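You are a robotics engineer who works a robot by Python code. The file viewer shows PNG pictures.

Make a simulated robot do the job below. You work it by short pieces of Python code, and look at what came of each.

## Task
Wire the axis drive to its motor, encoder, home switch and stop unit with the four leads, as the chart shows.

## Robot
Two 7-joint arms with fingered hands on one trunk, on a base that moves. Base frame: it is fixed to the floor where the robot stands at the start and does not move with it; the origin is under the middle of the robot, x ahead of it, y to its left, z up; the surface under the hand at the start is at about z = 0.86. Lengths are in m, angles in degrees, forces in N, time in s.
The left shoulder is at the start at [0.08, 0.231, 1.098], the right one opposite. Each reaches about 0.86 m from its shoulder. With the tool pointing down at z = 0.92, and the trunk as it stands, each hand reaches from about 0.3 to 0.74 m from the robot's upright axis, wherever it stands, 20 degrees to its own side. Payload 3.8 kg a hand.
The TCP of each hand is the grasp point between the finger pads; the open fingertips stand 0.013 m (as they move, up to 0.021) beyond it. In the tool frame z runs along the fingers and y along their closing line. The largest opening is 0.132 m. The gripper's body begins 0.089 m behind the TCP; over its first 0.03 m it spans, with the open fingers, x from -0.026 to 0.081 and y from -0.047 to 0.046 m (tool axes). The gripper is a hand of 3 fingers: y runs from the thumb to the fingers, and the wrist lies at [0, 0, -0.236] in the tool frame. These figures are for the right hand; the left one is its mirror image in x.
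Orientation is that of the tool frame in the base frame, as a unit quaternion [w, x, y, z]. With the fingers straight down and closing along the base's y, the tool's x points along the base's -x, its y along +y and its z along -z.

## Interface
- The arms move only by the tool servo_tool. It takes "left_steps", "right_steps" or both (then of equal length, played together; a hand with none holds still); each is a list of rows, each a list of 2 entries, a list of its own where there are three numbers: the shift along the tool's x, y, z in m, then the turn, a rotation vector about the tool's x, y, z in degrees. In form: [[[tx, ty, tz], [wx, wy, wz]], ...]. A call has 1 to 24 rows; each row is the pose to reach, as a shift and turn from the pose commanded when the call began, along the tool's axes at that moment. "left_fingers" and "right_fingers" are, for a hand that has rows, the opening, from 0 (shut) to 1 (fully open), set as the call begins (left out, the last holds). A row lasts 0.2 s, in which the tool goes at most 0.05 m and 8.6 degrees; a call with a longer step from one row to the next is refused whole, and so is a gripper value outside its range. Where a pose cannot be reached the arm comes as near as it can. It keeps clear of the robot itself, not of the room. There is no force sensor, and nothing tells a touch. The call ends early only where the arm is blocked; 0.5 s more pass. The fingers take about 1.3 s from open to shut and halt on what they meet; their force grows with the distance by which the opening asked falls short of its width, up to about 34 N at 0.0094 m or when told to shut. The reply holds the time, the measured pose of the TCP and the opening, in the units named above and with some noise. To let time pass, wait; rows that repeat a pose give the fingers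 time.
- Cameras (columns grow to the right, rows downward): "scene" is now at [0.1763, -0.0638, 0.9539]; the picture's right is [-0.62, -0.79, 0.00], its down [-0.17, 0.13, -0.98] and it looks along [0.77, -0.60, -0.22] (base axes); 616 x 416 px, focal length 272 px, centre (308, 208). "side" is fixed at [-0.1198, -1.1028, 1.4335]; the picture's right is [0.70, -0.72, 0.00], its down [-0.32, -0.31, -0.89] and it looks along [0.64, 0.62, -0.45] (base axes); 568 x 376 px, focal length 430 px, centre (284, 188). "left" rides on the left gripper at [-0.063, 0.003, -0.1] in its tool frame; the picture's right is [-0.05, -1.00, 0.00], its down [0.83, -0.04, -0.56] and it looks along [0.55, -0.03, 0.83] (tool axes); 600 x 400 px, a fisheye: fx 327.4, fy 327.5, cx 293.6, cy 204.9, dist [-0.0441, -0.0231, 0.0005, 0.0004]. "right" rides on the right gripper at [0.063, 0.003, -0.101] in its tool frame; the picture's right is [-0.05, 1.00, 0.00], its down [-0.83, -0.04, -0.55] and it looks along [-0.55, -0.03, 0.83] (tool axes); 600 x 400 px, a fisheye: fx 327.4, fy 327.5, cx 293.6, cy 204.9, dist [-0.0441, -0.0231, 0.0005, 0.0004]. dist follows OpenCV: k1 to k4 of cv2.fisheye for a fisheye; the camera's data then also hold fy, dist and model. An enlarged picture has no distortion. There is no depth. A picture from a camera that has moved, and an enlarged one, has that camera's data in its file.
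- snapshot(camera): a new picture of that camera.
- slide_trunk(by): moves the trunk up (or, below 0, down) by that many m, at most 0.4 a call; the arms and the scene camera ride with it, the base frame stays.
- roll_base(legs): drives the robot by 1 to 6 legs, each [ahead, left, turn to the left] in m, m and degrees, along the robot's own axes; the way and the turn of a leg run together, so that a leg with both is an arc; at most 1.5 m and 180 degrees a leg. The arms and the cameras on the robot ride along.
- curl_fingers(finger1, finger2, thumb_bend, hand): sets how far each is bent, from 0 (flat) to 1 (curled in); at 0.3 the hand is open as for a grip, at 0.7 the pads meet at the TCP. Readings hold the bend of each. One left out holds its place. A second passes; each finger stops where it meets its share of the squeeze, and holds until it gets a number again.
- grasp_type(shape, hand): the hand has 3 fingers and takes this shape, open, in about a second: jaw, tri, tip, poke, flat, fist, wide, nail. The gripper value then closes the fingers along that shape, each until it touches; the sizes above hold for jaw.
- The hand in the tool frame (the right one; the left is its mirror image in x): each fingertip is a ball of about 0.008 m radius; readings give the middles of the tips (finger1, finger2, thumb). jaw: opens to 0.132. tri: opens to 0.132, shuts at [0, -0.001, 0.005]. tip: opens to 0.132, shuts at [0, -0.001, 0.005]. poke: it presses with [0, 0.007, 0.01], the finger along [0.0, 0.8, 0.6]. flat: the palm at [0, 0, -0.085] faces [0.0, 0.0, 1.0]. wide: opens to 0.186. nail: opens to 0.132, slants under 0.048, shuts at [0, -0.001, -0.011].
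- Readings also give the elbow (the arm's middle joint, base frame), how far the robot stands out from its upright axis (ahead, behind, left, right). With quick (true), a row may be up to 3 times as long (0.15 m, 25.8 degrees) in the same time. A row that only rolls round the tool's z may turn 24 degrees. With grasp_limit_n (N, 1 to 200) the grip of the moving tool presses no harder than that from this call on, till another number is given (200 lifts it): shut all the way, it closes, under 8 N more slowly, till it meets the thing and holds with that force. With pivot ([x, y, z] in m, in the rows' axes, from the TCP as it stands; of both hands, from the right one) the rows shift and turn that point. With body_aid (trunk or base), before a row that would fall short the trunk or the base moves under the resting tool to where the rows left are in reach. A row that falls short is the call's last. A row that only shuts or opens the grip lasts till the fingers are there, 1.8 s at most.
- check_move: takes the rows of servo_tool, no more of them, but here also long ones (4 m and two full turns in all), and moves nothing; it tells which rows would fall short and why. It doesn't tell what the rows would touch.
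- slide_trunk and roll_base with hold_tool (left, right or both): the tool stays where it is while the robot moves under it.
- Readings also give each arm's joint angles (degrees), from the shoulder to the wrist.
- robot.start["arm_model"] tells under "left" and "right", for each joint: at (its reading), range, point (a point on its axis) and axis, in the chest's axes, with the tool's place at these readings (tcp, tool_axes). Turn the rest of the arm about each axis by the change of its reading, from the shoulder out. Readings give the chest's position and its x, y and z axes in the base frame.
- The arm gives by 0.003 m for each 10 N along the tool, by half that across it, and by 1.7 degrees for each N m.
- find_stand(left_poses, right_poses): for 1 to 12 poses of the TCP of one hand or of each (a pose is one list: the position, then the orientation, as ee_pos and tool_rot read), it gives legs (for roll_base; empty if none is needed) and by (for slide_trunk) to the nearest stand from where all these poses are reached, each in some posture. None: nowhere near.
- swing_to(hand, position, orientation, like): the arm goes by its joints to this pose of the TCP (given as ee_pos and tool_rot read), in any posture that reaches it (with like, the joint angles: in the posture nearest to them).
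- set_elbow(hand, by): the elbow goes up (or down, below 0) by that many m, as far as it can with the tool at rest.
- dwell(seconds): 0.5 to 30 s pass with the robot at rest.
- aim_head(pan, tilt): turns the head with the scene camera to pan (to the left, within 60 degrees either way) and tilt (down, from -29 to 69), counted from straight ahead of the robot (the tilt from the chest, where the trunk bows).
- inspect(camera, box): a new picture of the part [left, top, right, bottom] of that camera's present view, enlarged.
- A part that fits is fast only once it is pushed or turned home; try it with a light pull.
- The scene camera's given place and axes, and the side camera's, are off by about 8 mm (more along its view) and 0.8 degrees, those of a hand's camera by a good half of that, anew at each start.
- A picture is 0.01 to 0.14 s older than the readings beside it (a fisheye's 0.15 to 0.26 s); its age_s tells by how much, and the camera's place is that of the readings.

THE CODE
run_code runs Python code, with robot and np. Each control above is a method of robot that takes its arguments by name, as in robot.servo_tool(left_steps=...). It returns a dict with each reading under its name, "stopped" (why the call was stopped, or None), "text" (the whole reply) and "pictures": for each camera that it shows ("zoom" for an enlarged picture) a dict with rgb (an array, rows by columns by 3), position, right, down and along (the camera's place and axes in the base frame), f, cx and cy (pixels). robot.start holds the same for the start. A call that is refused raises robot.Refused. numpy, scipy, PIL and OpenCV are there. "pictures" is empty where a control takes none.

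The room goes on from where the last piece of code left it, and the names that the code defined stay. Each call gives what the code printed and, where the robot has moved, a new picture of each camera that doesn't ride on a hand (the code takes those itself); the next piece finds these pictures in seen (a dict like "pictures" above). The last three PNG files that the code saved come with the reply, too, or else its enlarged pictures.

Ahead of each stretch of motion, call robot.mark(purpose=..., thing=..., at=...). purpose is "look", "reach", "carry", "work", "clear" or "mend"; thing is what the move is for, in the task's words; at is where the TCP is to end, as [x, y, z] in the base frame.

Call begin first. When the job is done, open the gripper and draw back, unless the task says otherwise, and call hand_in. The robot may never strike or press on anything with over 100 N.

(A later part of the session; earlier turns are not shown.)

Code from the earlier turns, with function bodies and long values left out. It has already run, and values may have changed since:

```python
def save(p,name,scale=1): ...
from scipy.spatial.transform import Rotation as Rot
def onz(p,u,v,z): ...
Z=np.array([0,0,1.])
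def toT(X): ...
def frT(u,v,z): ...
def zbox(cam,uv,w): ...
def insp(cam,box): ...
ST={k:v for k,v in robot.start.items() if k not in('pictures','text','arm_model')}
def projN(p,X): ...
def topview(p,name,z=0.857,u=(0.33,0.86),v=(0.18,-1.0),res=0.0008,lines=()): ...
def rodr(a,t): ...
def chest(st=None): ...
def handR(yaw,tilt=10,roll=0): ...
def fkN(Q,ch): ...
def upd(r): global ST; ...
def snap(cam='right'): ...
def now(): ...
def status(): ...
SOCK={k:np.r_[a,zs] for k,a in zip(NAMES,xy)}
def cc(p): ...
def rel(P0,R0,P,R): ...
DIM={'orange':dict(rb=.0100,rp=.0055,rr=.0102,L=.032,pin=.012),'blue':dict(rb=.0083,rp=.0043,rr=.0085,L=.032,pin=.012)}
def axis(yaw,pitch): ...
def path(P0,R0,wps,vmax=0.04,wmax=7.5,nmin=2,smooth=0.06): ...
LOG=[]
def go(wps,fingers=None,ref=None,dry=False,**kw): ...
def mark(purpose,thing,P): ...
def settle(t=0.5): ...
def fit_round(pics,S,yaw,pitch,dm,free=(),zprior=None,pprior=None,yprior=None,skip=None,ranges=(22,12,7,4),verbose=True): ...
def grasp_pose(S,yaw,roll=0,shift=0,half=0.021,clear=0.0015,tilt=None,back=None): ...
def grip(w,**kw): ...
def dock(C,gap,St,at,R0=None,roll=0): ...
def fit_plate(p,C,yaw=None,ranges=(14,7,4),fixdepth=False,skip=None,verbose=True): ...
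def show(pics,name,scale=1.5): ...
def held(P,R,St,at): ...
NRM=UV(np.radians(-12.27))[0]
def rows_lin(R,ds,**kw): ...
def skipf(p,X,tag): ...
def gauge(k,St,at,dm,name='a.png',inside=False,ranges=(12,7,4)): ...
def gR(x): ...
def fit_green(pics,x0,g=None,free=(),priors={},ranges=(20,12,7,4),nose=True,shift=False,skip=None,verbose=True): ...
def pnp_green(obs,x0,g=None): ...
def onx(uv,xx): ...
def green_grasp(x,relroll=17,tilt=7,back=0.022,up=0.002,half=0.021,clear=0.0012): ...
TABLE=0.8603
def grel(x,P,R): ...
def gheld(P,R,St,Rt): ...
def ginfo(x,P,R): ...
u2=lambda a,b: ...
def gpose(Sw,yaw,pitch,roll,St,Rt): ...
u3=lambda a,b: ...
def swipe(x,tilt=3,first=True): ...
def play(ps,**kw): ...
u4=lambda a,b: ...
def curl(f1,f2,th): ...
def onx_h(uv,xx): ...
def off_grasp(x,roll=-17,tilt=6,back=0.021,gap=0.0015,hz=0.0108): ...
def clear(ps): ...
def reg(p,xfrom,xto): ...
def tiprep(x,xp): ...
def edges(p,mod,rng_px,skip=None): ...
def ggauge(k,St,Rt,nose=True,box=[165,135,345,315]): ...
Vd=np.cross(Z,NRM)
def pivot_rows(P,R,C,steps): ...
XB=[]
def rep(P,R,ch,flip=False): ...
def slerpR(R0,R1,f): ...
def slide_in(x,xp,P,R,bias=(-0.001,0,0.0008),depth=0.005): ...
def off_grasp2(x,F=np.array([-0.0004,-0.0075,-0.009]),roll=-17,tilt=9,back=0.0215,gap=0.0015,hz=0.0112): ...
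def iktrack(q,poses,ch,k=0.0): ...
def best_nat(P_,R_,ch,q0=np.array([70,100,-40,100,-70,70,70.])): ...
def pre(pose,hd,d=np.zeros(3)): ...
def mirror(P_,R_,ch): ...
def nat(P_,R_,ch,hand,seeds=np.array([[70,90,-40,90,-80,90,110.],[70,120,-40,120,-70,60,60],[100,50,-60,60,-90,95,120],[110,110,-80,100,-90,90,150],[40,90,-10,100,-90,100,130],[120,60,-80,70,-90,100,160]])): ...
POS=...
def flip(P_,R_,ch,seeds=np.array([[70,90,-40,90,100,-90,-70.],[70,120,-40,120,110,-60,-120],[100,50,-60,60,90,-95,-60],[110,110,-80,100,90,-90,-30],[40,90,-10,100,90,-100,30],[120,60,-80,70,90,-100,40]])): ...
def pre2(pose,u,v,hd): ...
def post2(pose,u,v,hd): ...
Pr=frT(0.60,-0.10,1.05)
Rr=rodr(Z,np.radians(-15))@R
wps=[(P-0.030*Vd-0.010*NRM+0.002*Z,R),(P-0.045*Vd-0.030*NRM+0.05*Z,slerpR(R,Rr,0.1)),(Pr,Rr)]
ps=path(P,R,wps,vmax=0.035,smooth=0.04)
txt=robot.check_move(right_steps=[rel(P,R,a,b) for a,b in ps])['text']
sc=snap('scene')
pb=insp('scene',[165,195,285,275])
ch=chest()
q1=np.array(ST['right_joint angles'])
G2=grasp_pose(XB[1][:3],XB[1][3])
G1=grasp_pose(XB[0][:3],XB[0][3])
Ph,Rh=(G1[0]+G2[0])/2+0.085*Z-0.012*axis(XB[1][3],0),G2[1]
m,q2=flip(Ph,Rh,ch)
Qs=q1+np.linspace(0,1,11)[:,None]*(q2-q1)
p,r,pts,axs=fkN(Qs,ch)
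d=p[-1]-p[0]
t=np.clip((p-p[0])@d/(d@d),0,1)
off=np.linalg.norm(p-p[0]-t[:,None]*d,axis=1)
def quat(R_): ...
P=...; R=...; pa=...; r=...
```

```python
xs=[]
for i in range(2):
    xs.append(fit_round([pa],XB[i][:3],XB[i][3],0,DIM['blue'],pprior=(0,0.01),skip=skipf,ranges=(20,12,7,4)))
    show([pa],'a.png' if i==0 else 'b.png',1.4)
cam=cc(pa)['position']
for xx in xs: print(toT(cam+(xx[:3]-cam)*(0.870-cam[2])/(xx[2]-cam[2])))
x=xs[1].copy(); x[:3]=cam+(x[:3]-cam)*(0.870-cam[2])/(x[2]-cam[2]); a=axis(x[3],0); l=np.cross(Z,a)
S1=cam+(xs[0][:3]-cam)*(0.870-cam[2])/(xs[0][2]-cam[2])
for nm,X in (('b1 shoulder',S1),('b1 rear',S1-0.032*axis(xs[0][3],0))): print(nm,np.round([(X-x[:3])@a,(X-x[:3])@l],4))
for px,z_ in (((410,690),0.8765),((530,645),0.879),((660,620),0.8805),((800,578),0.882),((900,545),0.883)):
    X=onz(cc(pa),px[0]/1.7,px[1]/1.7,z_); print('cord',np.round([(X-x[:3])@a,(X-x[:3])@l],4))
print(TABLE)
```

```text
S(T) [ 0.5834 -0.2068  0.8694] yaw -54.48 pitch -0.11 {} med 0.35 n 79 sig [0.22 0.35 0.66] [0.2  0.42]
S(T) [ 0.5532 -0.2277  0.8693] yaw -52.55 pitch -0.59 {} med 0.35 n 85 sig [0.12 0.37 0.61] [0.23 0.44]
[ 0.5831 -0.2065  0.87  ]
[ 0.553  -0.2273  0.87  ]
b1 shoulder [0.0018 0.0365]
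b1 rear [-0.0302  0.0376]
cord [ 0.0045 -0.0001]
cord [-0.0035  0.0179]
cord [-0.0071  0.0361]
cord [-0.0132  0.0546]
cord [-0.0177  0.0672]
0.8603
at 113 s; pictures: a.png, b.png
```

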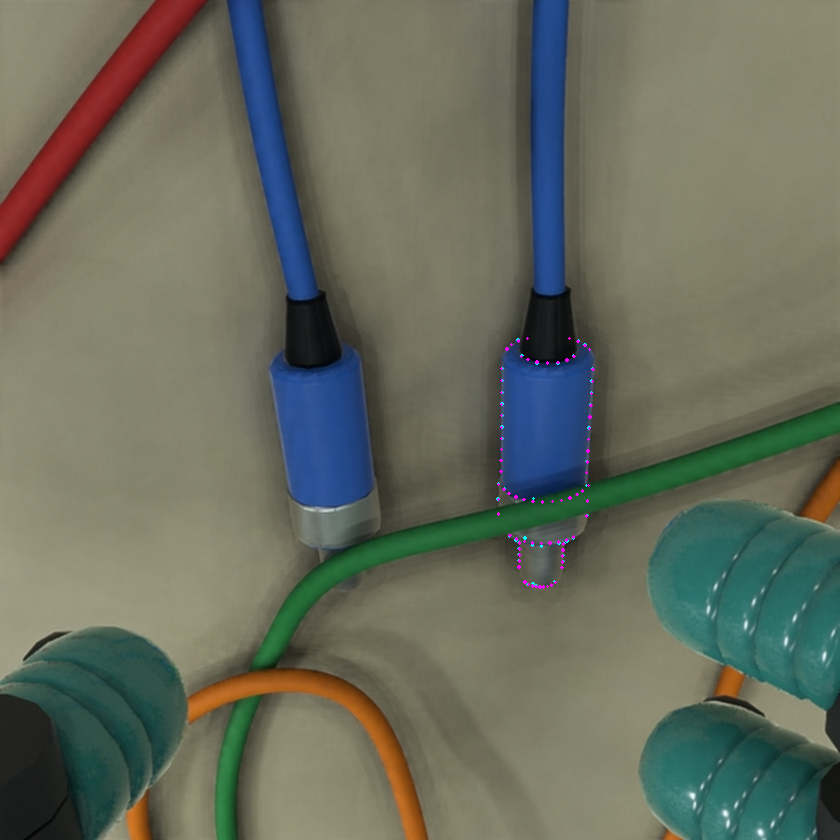

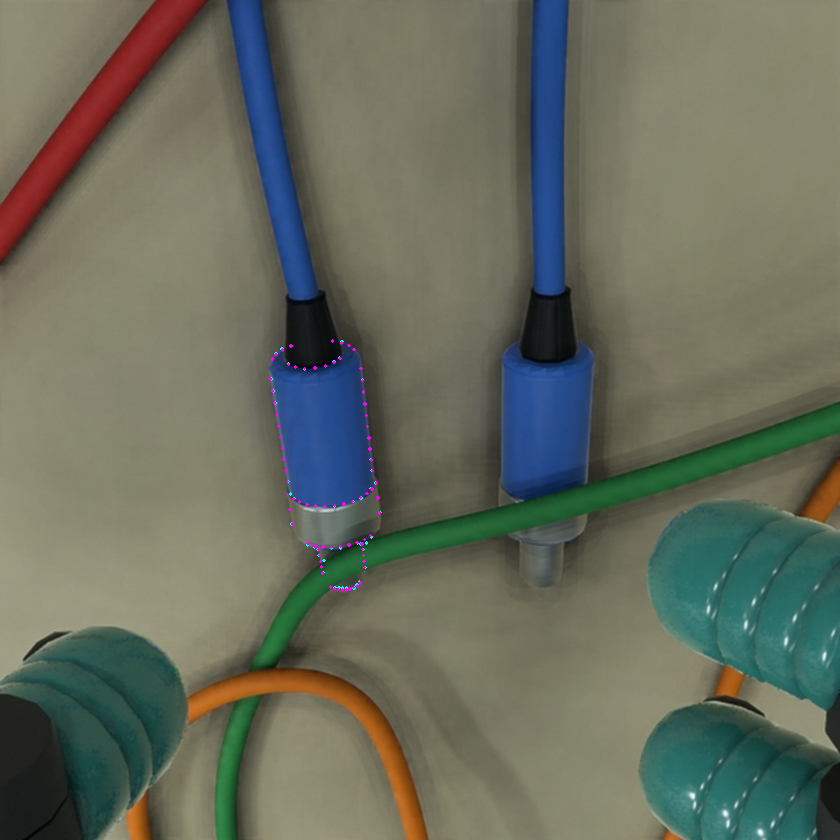

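```python
TABLE=0.8617
Pg,Rg=grasp_pose(x[:3],x[3],roll=4,shift=-0.0028,half=0.020,clear=0.0006,tilt=6.5,back=0.0215); print(toT(Pg))
print([np.round([(Pg+Rg@np.array(t)-x[:3])@w for w in(a,l,Z)],4) for t in([.012,.02,.005],[-.012,.02,.005],[0,-.021,.004])])
wps=[(Pg+0.035*Z-0.011*a,Rg),(Pg+0.010*Z-0.009*a,Rg),(Pg,Rg)]
go(wps,dry=True,vmax=0.016,smooth=0.03)
mark('reach','blue plug for X4',Pg)
go(wps,fingers=0.182,vmax=0.016,smooth=0.03)
P,R=settle()
pa=insp('right',[195,125,395,325]); x2=fit_round([pa],x[:3],x[3],0,DIM['blue'],pprior=(0,0.01),skip=skipf,ranges=(20,12,7,4)); show([pa],'a.png',1.5)
print([np.round([(P+R@np.array(t)-x2[:3])@w for w in(a,l,Z)],4) for t in ST['right_fingertips']])
save(insp('scene',[165,185,285,265]),'b.png',1.6)
```

```text
[ 0.5377 -0.2114  0.8758]
[array([-0.0334,  0.0179,  0.0009]), array([-0.0095,  0.0177,  0.0036]), array([-0.0216, -0.0232,  0.0004])]
7 every row is in reach
right fingertips at the last pose, as now bent (base frame): [[0.504, -0.298, 0.871], [0.513, -0.32, 0.875], [0.451, -0.336, 0.87]]
t 114.3 tcp(T) [ 0.537  -0.2122  0.8769] yaw/tilt/roll [-52.66   6.76   3.91] w 0.0241 q [122.7, 50.8, -83.8, 116.2, 93.4, -85.9, 69.2] elbow [ 0.556  -0.4927  1.1542]
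  off target (mm, T) [-0.64 -0.83  1.06] deg [-0.27 -0.03 -0.12] tips [[0.0128, 0.0184, 0.0049], [-0.012, 0.0195, 0.0048], [0.0001, -0.021, 0.0039]]
t 114.8 tcp(T) [ 0.537  -0.2124  0.877 ] yaw/tilt/roll [-52.66   6.79   3.9 ] w 0.0245 q [122.7, 50.8, -83.8, 116.3, 93.4, -85.9, 69.2] elbow [ 0.556  -0.4927  1.1542]
  tips [[0.0128, 0.0184, 0.0049], [-0.012, 0.0195, 0.0048], [0.0001, -0.021, 0.0039]] [0.63, 0.63, 0.62]
S(T) [ 0.5522 -0.2298  0.8695] yaw -52.62 pitch 0.60 {} med 0.35 n 81 sig [0.12 0.23 0.24] [0.13 0.32]
[array([-0.0351,  0.0174,  0.0024]), array([-0.0105,  0.0182,  0.0055]), array([-0.0227, -0.0221,  0.0023])]
at 115 s; pictures: scene, side, a.png, b.png
```

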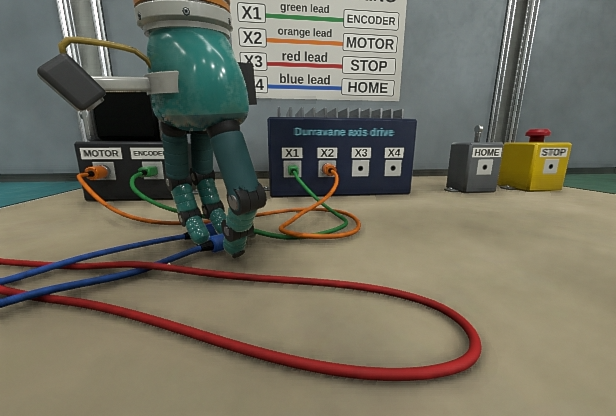

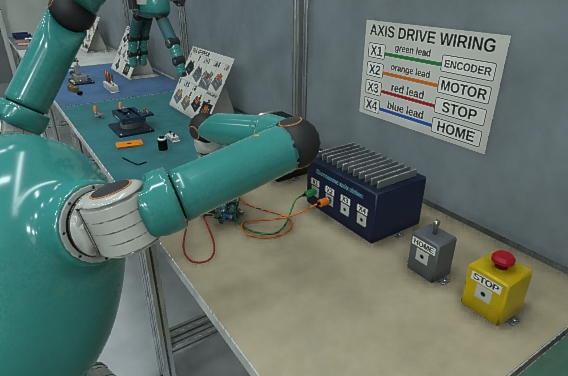

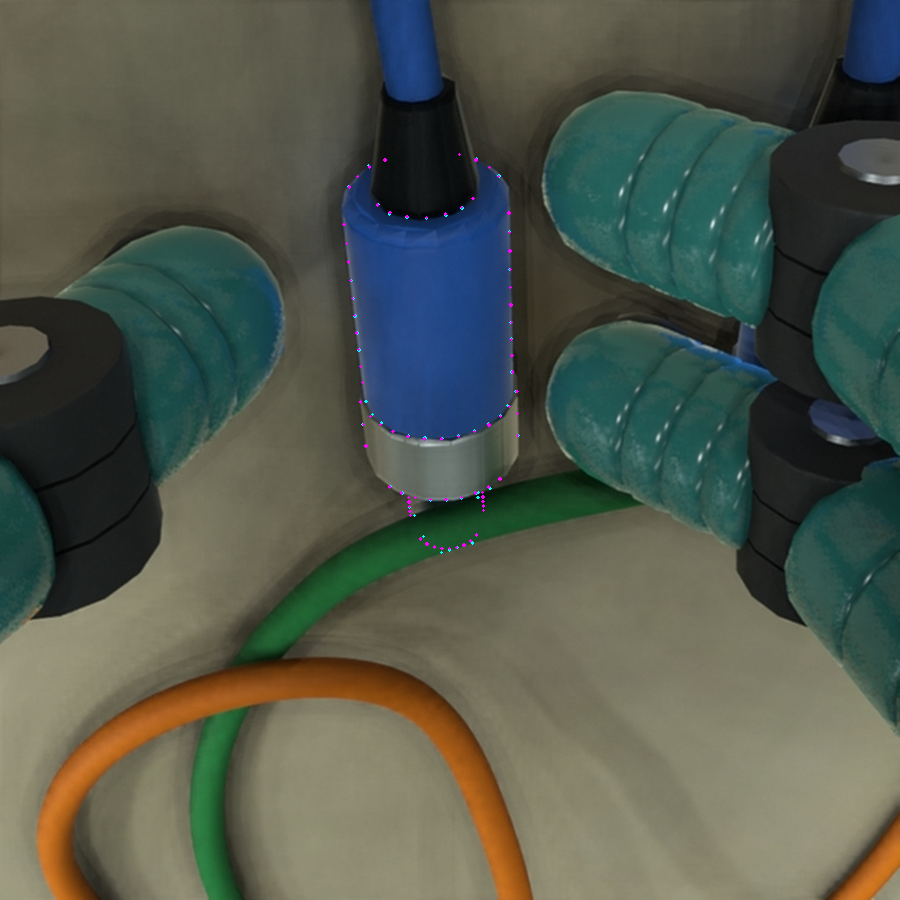

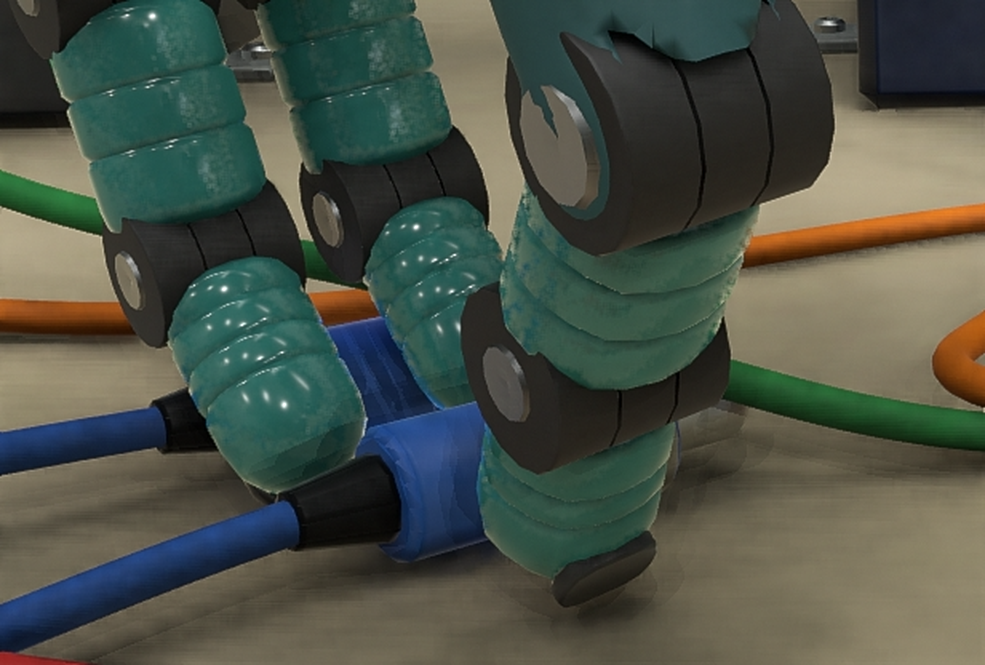

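```python
d=0.0018*a-0.0013*Z+0.0006*l
rows_lin(R,[d],)
P,R=grip(0)
pa=insp('right',[215,135,365,285])
x=fit_round([pa],x2[:3]-0.002*l,x2[3],0,DIM['blue'],pprior=(0,0.03),skip=lambda p,X,t:skipf(p,X,t) or t in('pin','tip'),ranges=(25,12,7,4)); show([pa],'a.png',1.4)
St,at=R.T@(x[:3]-P),R.T@axis(x[3],x[4]); print(St,at)
save(insp('scene',[165,185,285,265]),'b.png',1.6)
```

```text
t 115.3 tcp(T) [ 0.5371 -0.2133  0.8754] yaw/tilt/roll [-52.59   6.78   3.86] w 0.0249 q [122.6, 51.0, -83.8, 116.2, 93.3, -85.8, 68.9] elbow [ 0.56   -0.4936  1.153 ]
  asked (mm,T) [ 1.57 -1.06 -1.3 ] went [ 0.03 -0.98 -1.62] tips [[0.0128, 0.0184, 0.0049], [-0.012, 0.0195, 0.0048], [0.0001, -0.021, 0.0039]]
t 116.6 tcp(T) [ 0.5383 -0.2135  0.8747] yaw/tilt/roll [-52.64   6.73   3.87] w 0.0115 q [122.5, 51.0, -83.8, 116.1, 93.2, -85.8, 68.8] elbow [ 0.56   -0.4936  1.153 ]
  tips [[0.0121, 0.0107, 0.0039], [-0.0117, 0.0103, 0.0048], [0.0004, -0.0137, 0.0028]] [0.69, 0.69, 0.66]
S(T) [ 0.5493 -0.2309  0.8683] yaw -52.05 pitch -0.19 {} med 0.33 n 53 sig [0.1  0.19 0.2 ] [0.17 0.32]
[-0.0196 -0.0022  0.0085] [-0.9926  0.0101  0.121 ]
at 117 s; pictures: scene, side, a.png, b.png
```

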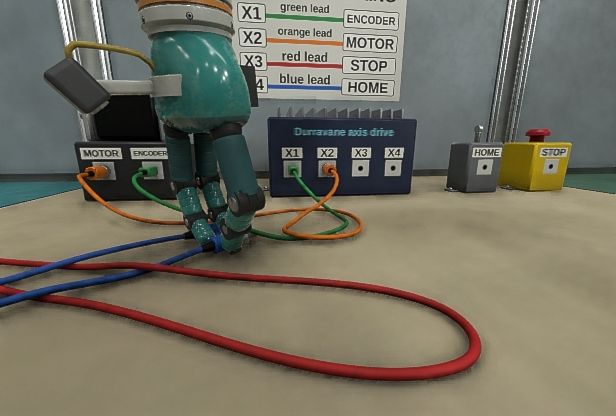

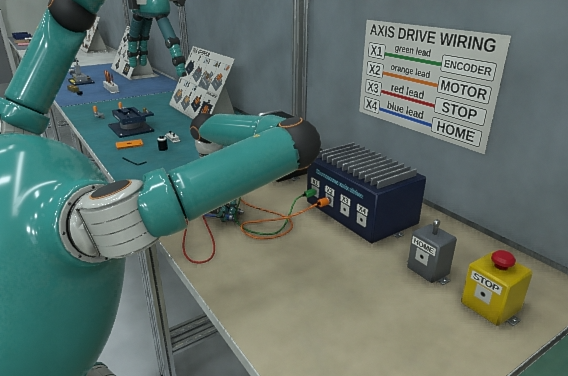

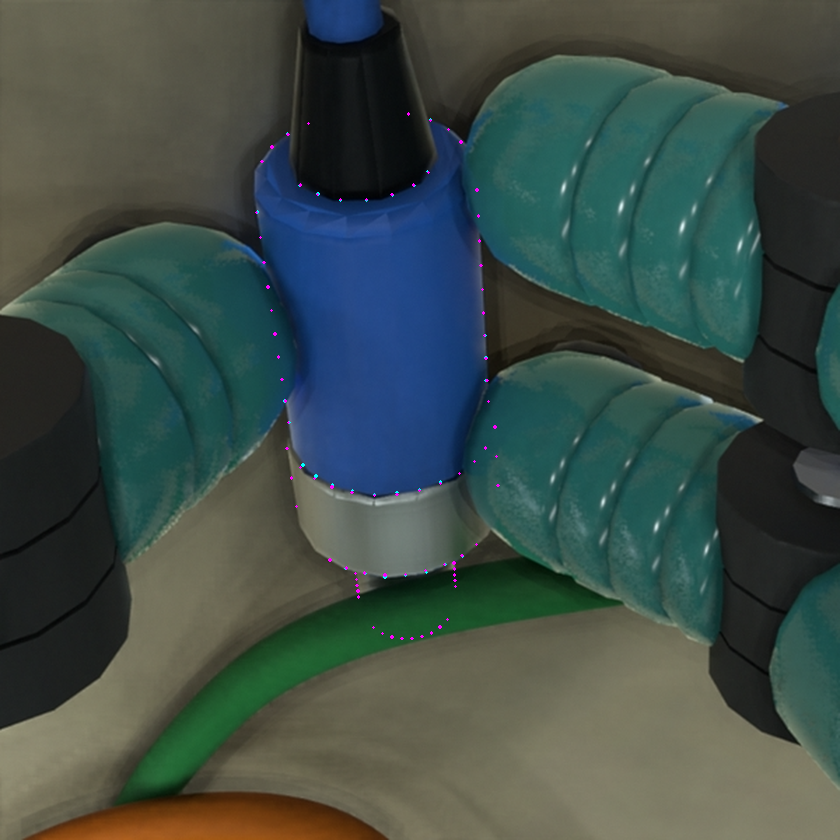

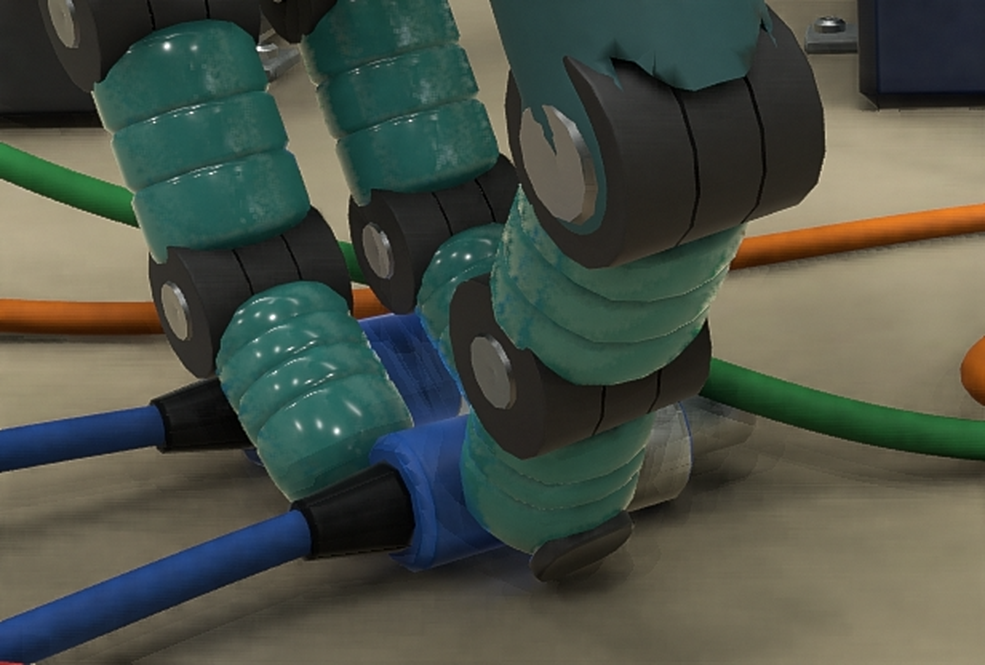

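```python
P,R=now()
Pd,Rd=dock(SOCK['X4']+np.array([0,0,-0.0015]),0.012+0.008,St,at,R0=handR(0,6.8,0))
wps=[(P-0.013*a+0.003*Z,R),(P-0.014*a+0.05*Z,R),(frT(0.56,-0.34,0.96),slerpR(R,Rd,0.35)),(frT(0.66,-0.455,0.95),slerpR(R,Rd,0.9)),(Pd-0.012*NRM+0.010*Z,Rd),(Pd,Rd)]
ps=path(P,R,wps[1:],vmax=0.03,wmax=7,smooth=0.04) 
ps=[(P-0.006*a+0.001*Z,R),(P-0.013*a+0.004*Z,R)]+path(P-0.013*a+0.004*Z,R,wps[1:],vmax=0.028,wmax=7,smooth=0.04)
print(len(ps),robot.check_move(right_steps=[rel(P,R,p_,r_) for p_,r_ in ps])['text']); clear(ps[3:])
mark('carry','blue plug to X4',Pd)
P,R=play(ps); P,R=settle()
P,R,x,xp,St,at=gauge('X4',St,at,DIM['blue'])
sc=snap('scene'); topview(cc(sc),'b.png',z=0.867,u=(0.33,0.80),v=(0.15,-0.70))
```

```text
19 every row is in reach
right fingertips at the last pose, as now bent (base frame): [[0.604, -0.598, 0.912], [0.627, -0.604, 0.914], [0.61, -0.625, 0.914]]
  clearance: face 0.0192 (f hub), table 0.0575 (thumb hub)
t 120.9 tcp(T) [ 0.7293 -0.4673  0.917 ] yaw/tilt/roll [-0.63  7.06 -0.14] w 0.0093 q [113.2, 85.8, -80.0, 95.2, 97.0, -84.4, -39.8] elbow [ 0.4823 -0.6718  1.1491]
  off [ 1.68  0.48 -0.47]
t 121.4 tcp(T) [ 0.7292 -0.4675  0.9171] yaw/tilt/roll [-0.7   7.13 -0.13] w 0.0093 q [113.2, 85.9, -79.9, 95.4, 97.0, -84.4, -39.7] elbow [ 0.4845 -0.6772  1.1496]
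  tips [[0.0115, 0.0106, 0.0049], [-0.012, 0.0105, 0.0053], [-0.0003, -0.0148, 0.0033]] [0.68, 0.68, 0.66]
 plate right [ 0.7695 -0.4715  0.9127] vs map (mm) [ 1.33 -1.36 -0.23] yaw -12.26 med 0.11 n 50
S(T) [ 0.7501 -0.4699  0.9101] yaw -0.06 pitch 2.60 {} med 0.47 n 66 sig [0.25 0.08 0.25] [0.11 0.28]
 in tool [-0.0199 -0.0021  0.0096] [-0.9968  0.011   0.079 ]
 tip - socket (mm,T) [-7.38  1.54 -2.04] shoulder [-19.37   1.55  -2.58]
at 121 s; pictures: scene, side, a.png, b.png
```

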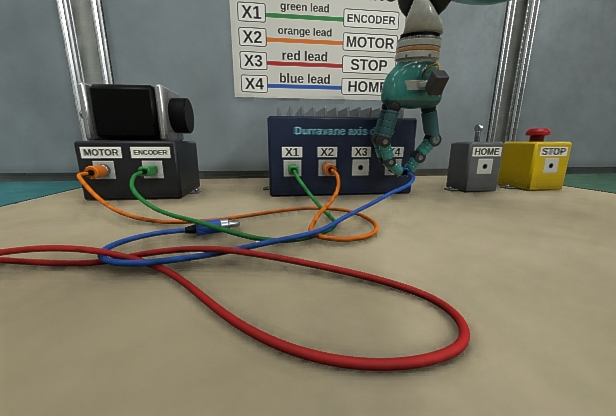

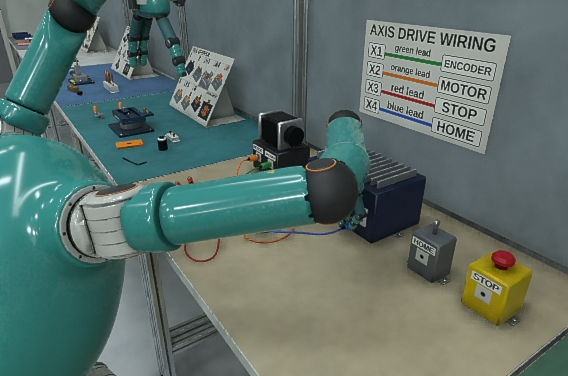

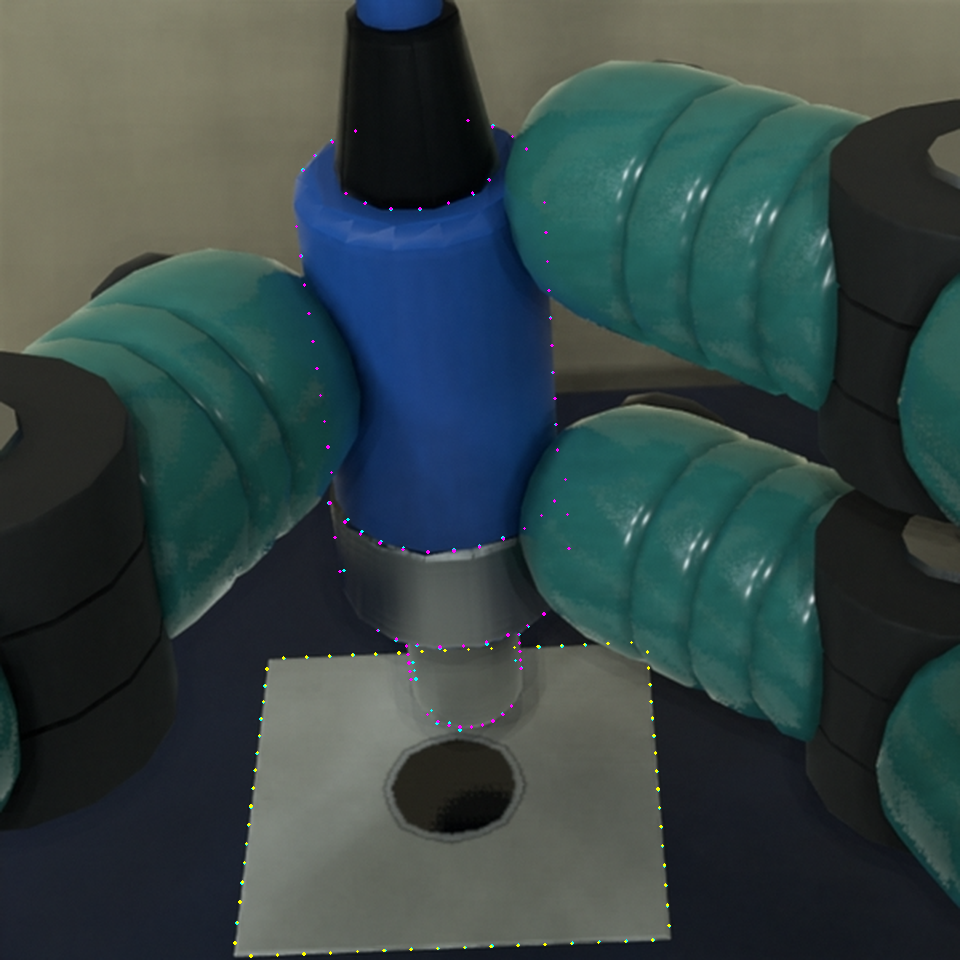

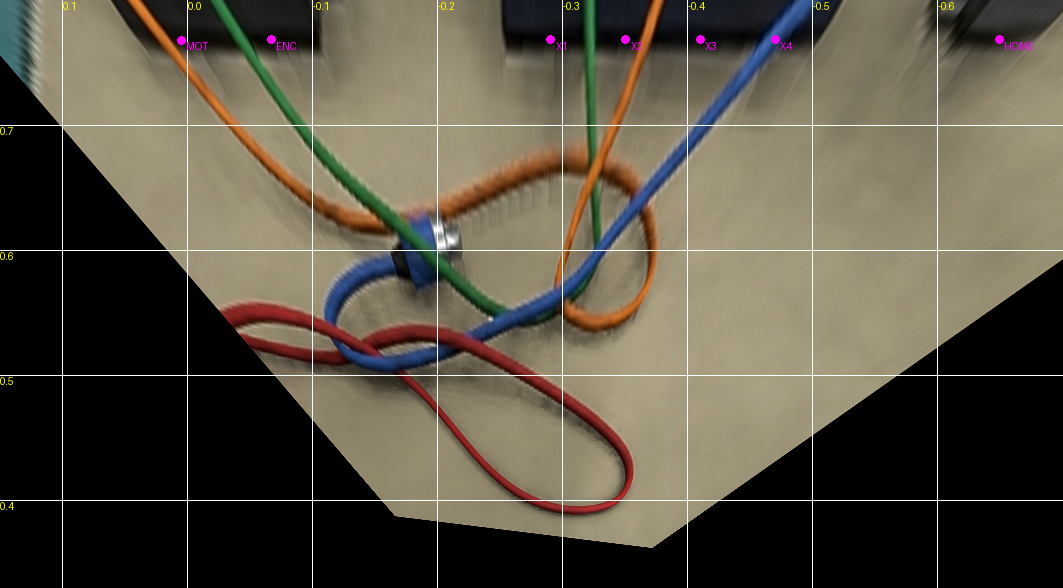

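```python
def gauge2(k,St,at,dm,inside=False):
    P,R=now(); pa=insp('right',[215,135,365,285]); x0=held(P,R,St,at)
    sk=lambda p,X,t:skipf(p,X,t) or (inside and t in('pin','tip'))
    xp=fit_plate(pa,SOCK[k],ranges=(24,12,7,4)); x=fit_round([pa],x0[:3],x0[3],x0[4],dm,skip=sk,ranges=(12,7,4),pprior=(x0[4],0.03))
    rp=lambda x:print(' tip - socket (mm,T)',np.round(toT(x[:3]+0.012*axis(x[3],x[4])-xp[:3])*1000,2),'shoulder',np.round(toT(x[:3]-xp[:3])*1000,2))
    rp(x); show([pa],'a.png',1.5)
    pc=insp('scene',zbox('scene',projN(cc(snap('scene')),SOCK[k]-0.02*NRM),60)); xs=fit_plate(pc,SOCK[k],ranges=(14,7,4),fixdepth=True); pcr=reg(pc,xs,xp)
    xb=fit_round([pa,pcr],x[:3],x[3],x[4],dm,skip=sk,ranges=(12,7,4)); rp(xb); show([pcr],'b.png',1.7)
    St2,at2=R.T@(x[:3]-P),R.T@axis(x[3],x[4]); print(' in tool',St2,at2)
    return P,R,x,xp,St2,at2,xb
P,R,x,xp,St,at,xb=gauge2('X4',St,at,DIM['blue'])
```

```text
 plate right [ 0.7695 -0.4715  0.9126] vs map (mm) [ 1.34 -1.36 -0.23] yaw -12.26 med 0.11 n 50
S(T) [ 0.7501 -0.4699  0.9101] yaw -0.05 pitch 2.60 {} med 0.33 n 66 sig [0.25 0.08 0.25] [0.11 0.26]
 tip - socket (mm,T) [-7.38  1.55 -2.04] shoulder [-19.37   1.56  -2.58]
 plate scene [ 0.768  -0.4705  0.9133] vs map (mm) [-0.12 -0.38  0.41] yaw -12.17 med 0.24 n 32
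S(T) [ 0.7501 -0.4699  0.91  ] yaw -0.02 pitch 2.56 {} med 0.53 n 88 sig [0.05 0.04 0.06] [0.1  0.14]
 tip - socket (mm,T) [-7.36  1.55 -2.09] shoulder [-19.35   1.56  -2.62]
 in tool [-0.0199 -0.0021  0.0096] [-0.9968  0.0112  0.0789]
at 121 s; pictures: a.png, b.png
```

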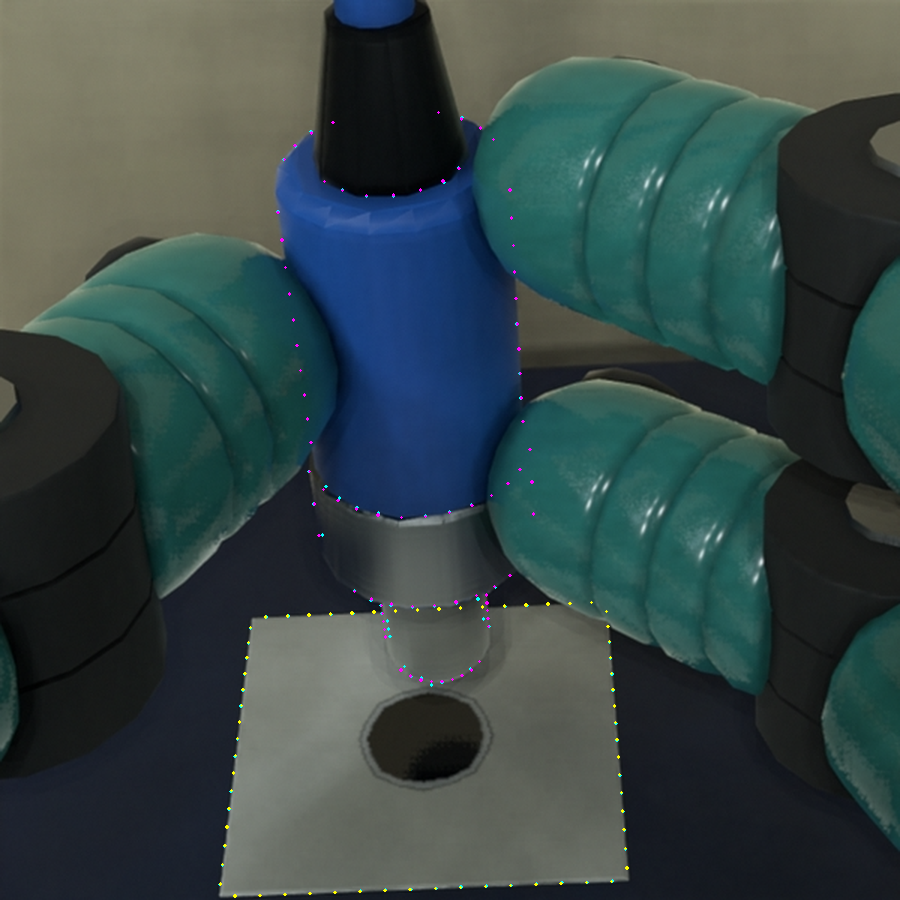

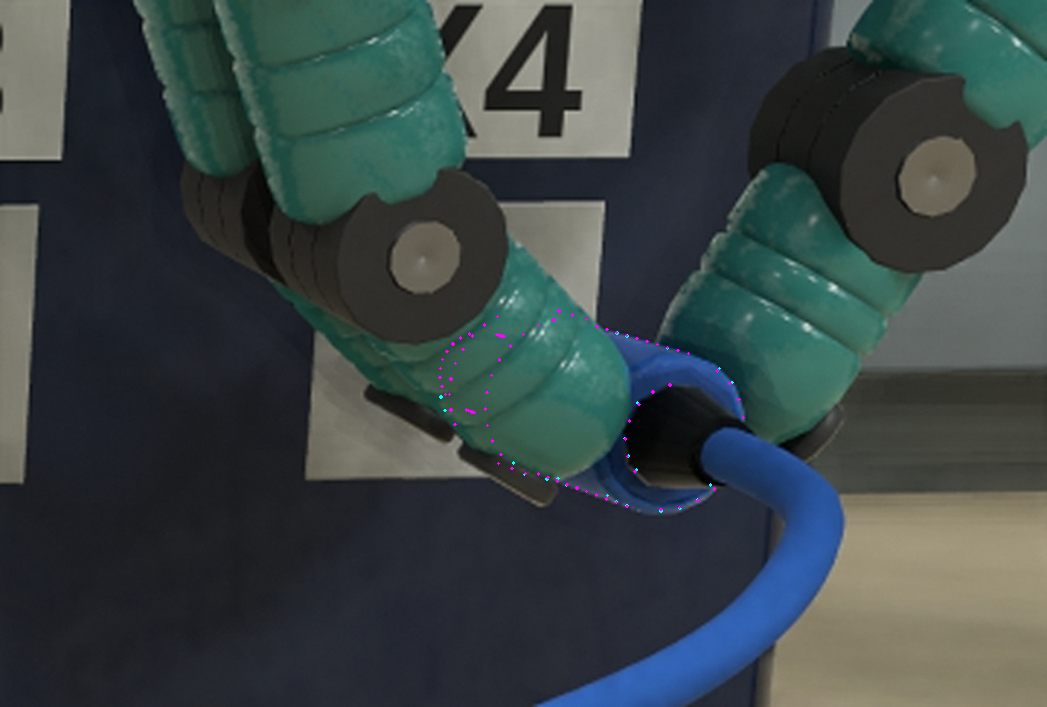

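```python
def slide_in2(x,xp,P,R,pitch=1.3,depth=0.005,extra=0.007):
    St=R.T@(x[:3]-P); at=R.T@axis(x[3],x[4]-np.radians(pitch)); g0=(xp[:3]-x[:3])@NRM; g1=0.012-depth; C=xp[:3]-0.006*np.sin(np.radians(pitch))*Z
    gs=[max(min(g0-0.002,0.016),0.014)]; gs+=list(np.linspace(gs[0],g1,4)[1:])
    ps=[dock(C,g,St,at,R0=R) for g in gs]; P1,R1=play(ps); lag=(ps[-1][0]-P1)@NRM; print('gaps',np.round(gs,4),'lag %.4f'%lag)
    if lag<0.0028:
        rows_lin(R1,[0.0045*NRM,0.009*NRM,(g1+extra-0.002)*NRM,(g1+extra)*NRM,(g1+extra)*NRM]); P2,R2=now(); lag=lag+g1+extra-(P2-P1)@NRM; print('pressing by %.4f'%lag)
    return lag
mark('work','blue plug into X4',P+0.0194*NRM)
lag=slide_in2(xb,xp,P,R)
P,R,x,xp,St,at,xb=gauge2('X4',St,at,DIM['blue'],inside=True)
```

```text
t 122.7 tcp(T) [ 0.7404 -0.4695  0.9204] yaw/tilt/roll [-0.66  5.5   0.07] w 0.0092 q [113.4, 83.6, -79.7, 90.0, 98.3, -86.2, -42.8] elbow [ 0.4933 -0.6629  1.1503]
  off [-1.23 -0.4   0.34]
gaps [0.016 0.013 0.01  0.007] lag 0.0012
t 123.7 tcp(T) [ 0.7515 -0.468   0.9204] yaw/tilt/roll [-0.4   5.23  0.1 ] w 0.0091 q [113.3, 81.7, -79.5, 86.2, 98.2, -86.9, -44.9] elbow [ 0.5004 -0.659   1.1484]
  asked (mm,T) [14.    0.01  0.  ] went [11.08  1.55 -0.05] tips [[0.0122, 0.0108, 0.0052], [-0.0122, 0.0082, 0.0043], [0.0, -0.0143, 0.0031]]
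pressing by 0.0041
 plate right [ 0.7716 -0.4714  0.9095] vs map (mm) [ 3.49 -1.31 -3.42] yaw -12.30 med 0.20 n 23
S(T) [ 0.7781 -0.4692  0.9036] yaw 4.19 pitch 1.20 {} med 0.10 n 23 sig [0.73 0.22 0.69] [0.35 1.05]
 tip - socket (mm,T) [18.49  3.07 -5.58] shoulder [ 6.52  2.2  -5.83]
 plate scene [ 0.768  -0.4705  0.9132] vs map (mm) [-0.14 -0.4   0.37] yaw -12.34 med 0.22 n 28
S(T) [ 0.777  -0.4682  0.9029] yaw 7.02 pitch -5.14 {} med 0.75 n 40 sig [0.13 0.12 0.13] [0.33 0.32]
 tip - socket (mm,T) [17.24  4.72 -7.65] shoulder [ 5.38  3.26 -6.58]
 in tool [-0.025  -0.0011  0.0191] [-0.9943  0.0801  0.0702]
at 124 s; pictures: scene, side, a.png, b.png
```

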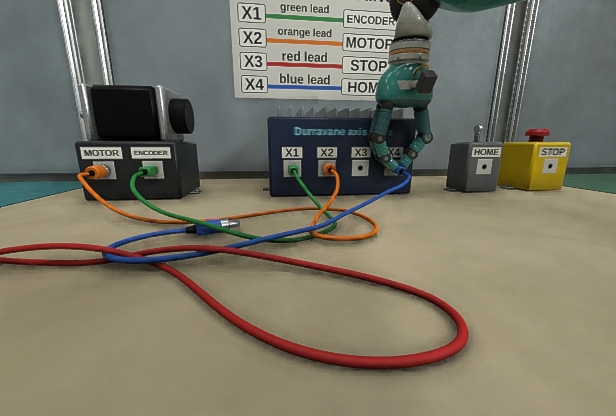

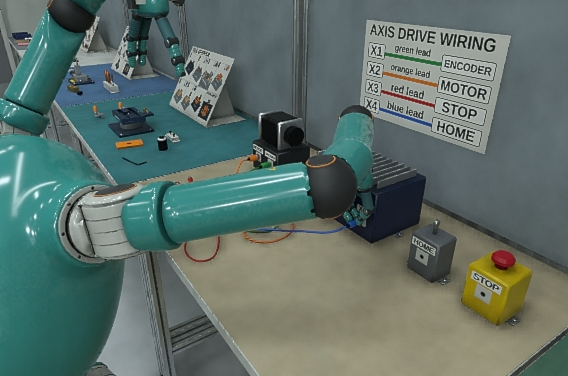

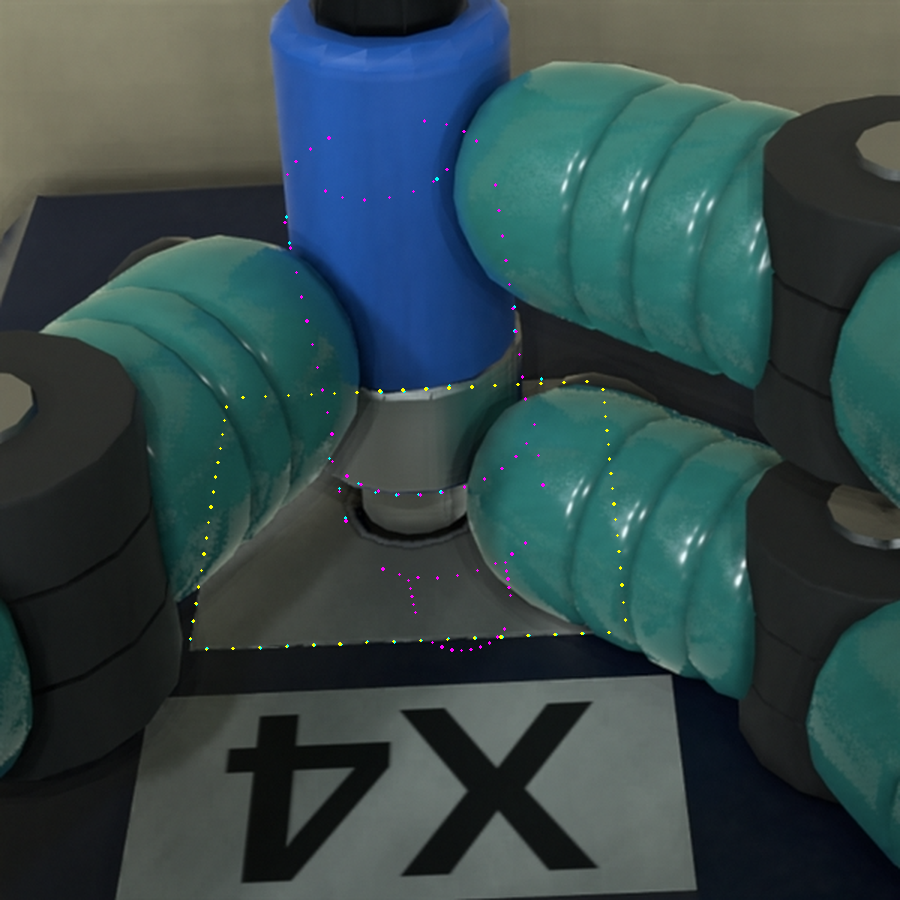

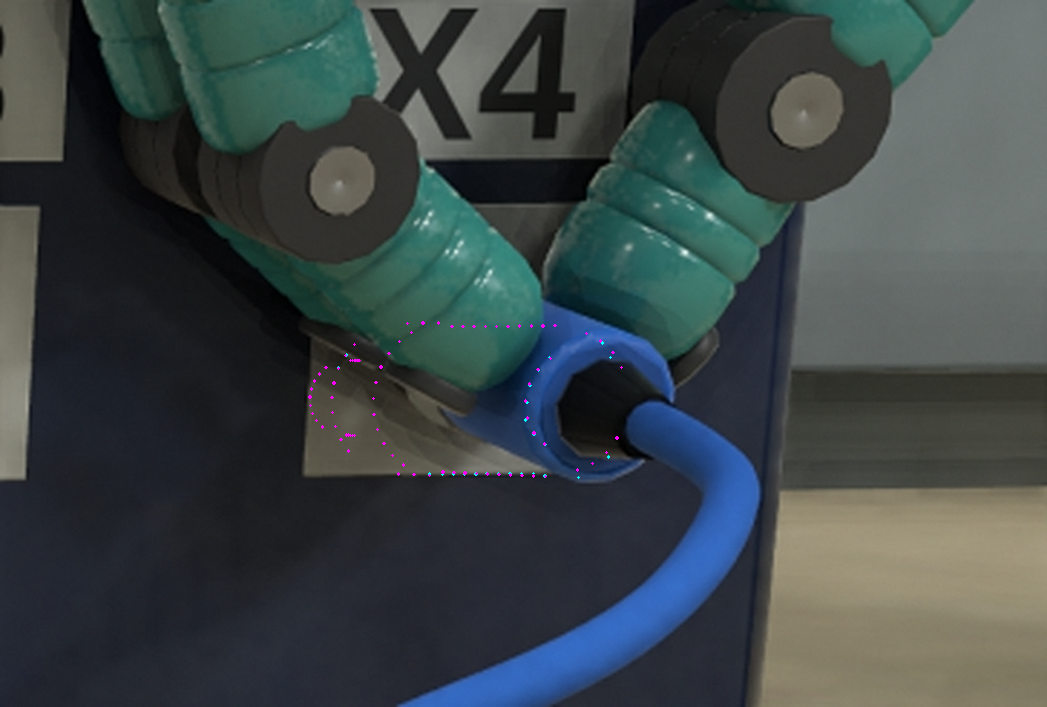

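```python
P,R=now(); pa=insp('right',[205,110,385,290]); pc=insp('scene',zbox('scene',projN(cc(snap('scene')),SOCK['X4']-0.02*NRM),60))
xp=fit_plate(pa,xp[:3]-0.002*NRM+0.003*Z,ranges=(24,12,7,4),skip=lambda p,X,t:skipf(p,X,t) or X[2]<xp[2]-0.005); xs=fit_plate(pc,SOCK['X4'],ranges=(14,7,4),fixdepth=True); pcr=reg(pc,xs,xp)
sk=lambda p,X,t:skipf(p,X,t) or t in('pin','tip')
x=fit_round([pa],xp[:3]-0.008*NRM,0,np.radians(3),DIM['blue'],skip=sk,ranges=(25,14,7,4),pprior=(0.05,0.05)); print(np.round(toT(x[:3]-xp[:3])*1000,2))
xb=fit_round([pa,pcr],x[:3],x[3],x[4],DIM['blue'],skip=sk,ranges=(25,14,7,4)); print('shoulder',np.round(toT(xb[:3]-xp[:3])*1000,2),'tip',np.round(toT(xb[:3]+0.012*axis(xb[3],xb[4])-xp[:3])*1000,2))
show([pa],'a.png',1.5); show([pcr],'b.png',1.7)
print(R.T@(xb[:3]-P),R.T@axis(xb[3],xb[4]))
save(insp('side',[325,195,385,235]),'c.png',1.6)
```

```text
plate right [ 0.7691 -0.4708  0.912 ] vs map (mm) [-0.51  0.67 -0.51] yaw -12.33 med 0.15 n 17
 plate scene [ 0.768  -0.4705  0.9132] vs map (mm) [-0.14 -0.4   0.37] yaw -12.34 med 0.21 n 28
S(T) [ 0.7637 -0.4708  0.9107] yaw -1.65 pitch 3.86 {} med 0.22 n 46 sig [0.19 0.12 0.22] [0.27 0.45]
[-5.39 -0.04 -1.28]
S(T) [ 0.7635 -0.4708  0.9109] yaw -1.67 pitch 3.75 {} med 0.37 n 72 sig [0.05 0.1  0.09] [0.24 0.23]
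shoulder [-5.58 -0.02 -1.03] tip [ 6.39 -0.37 -0.24]
[-0.0111 -0.0028  0.0105] [-0.9994 -0.022   0.0257]
at 124 s; pictures: a.png, b.png, c.png
```

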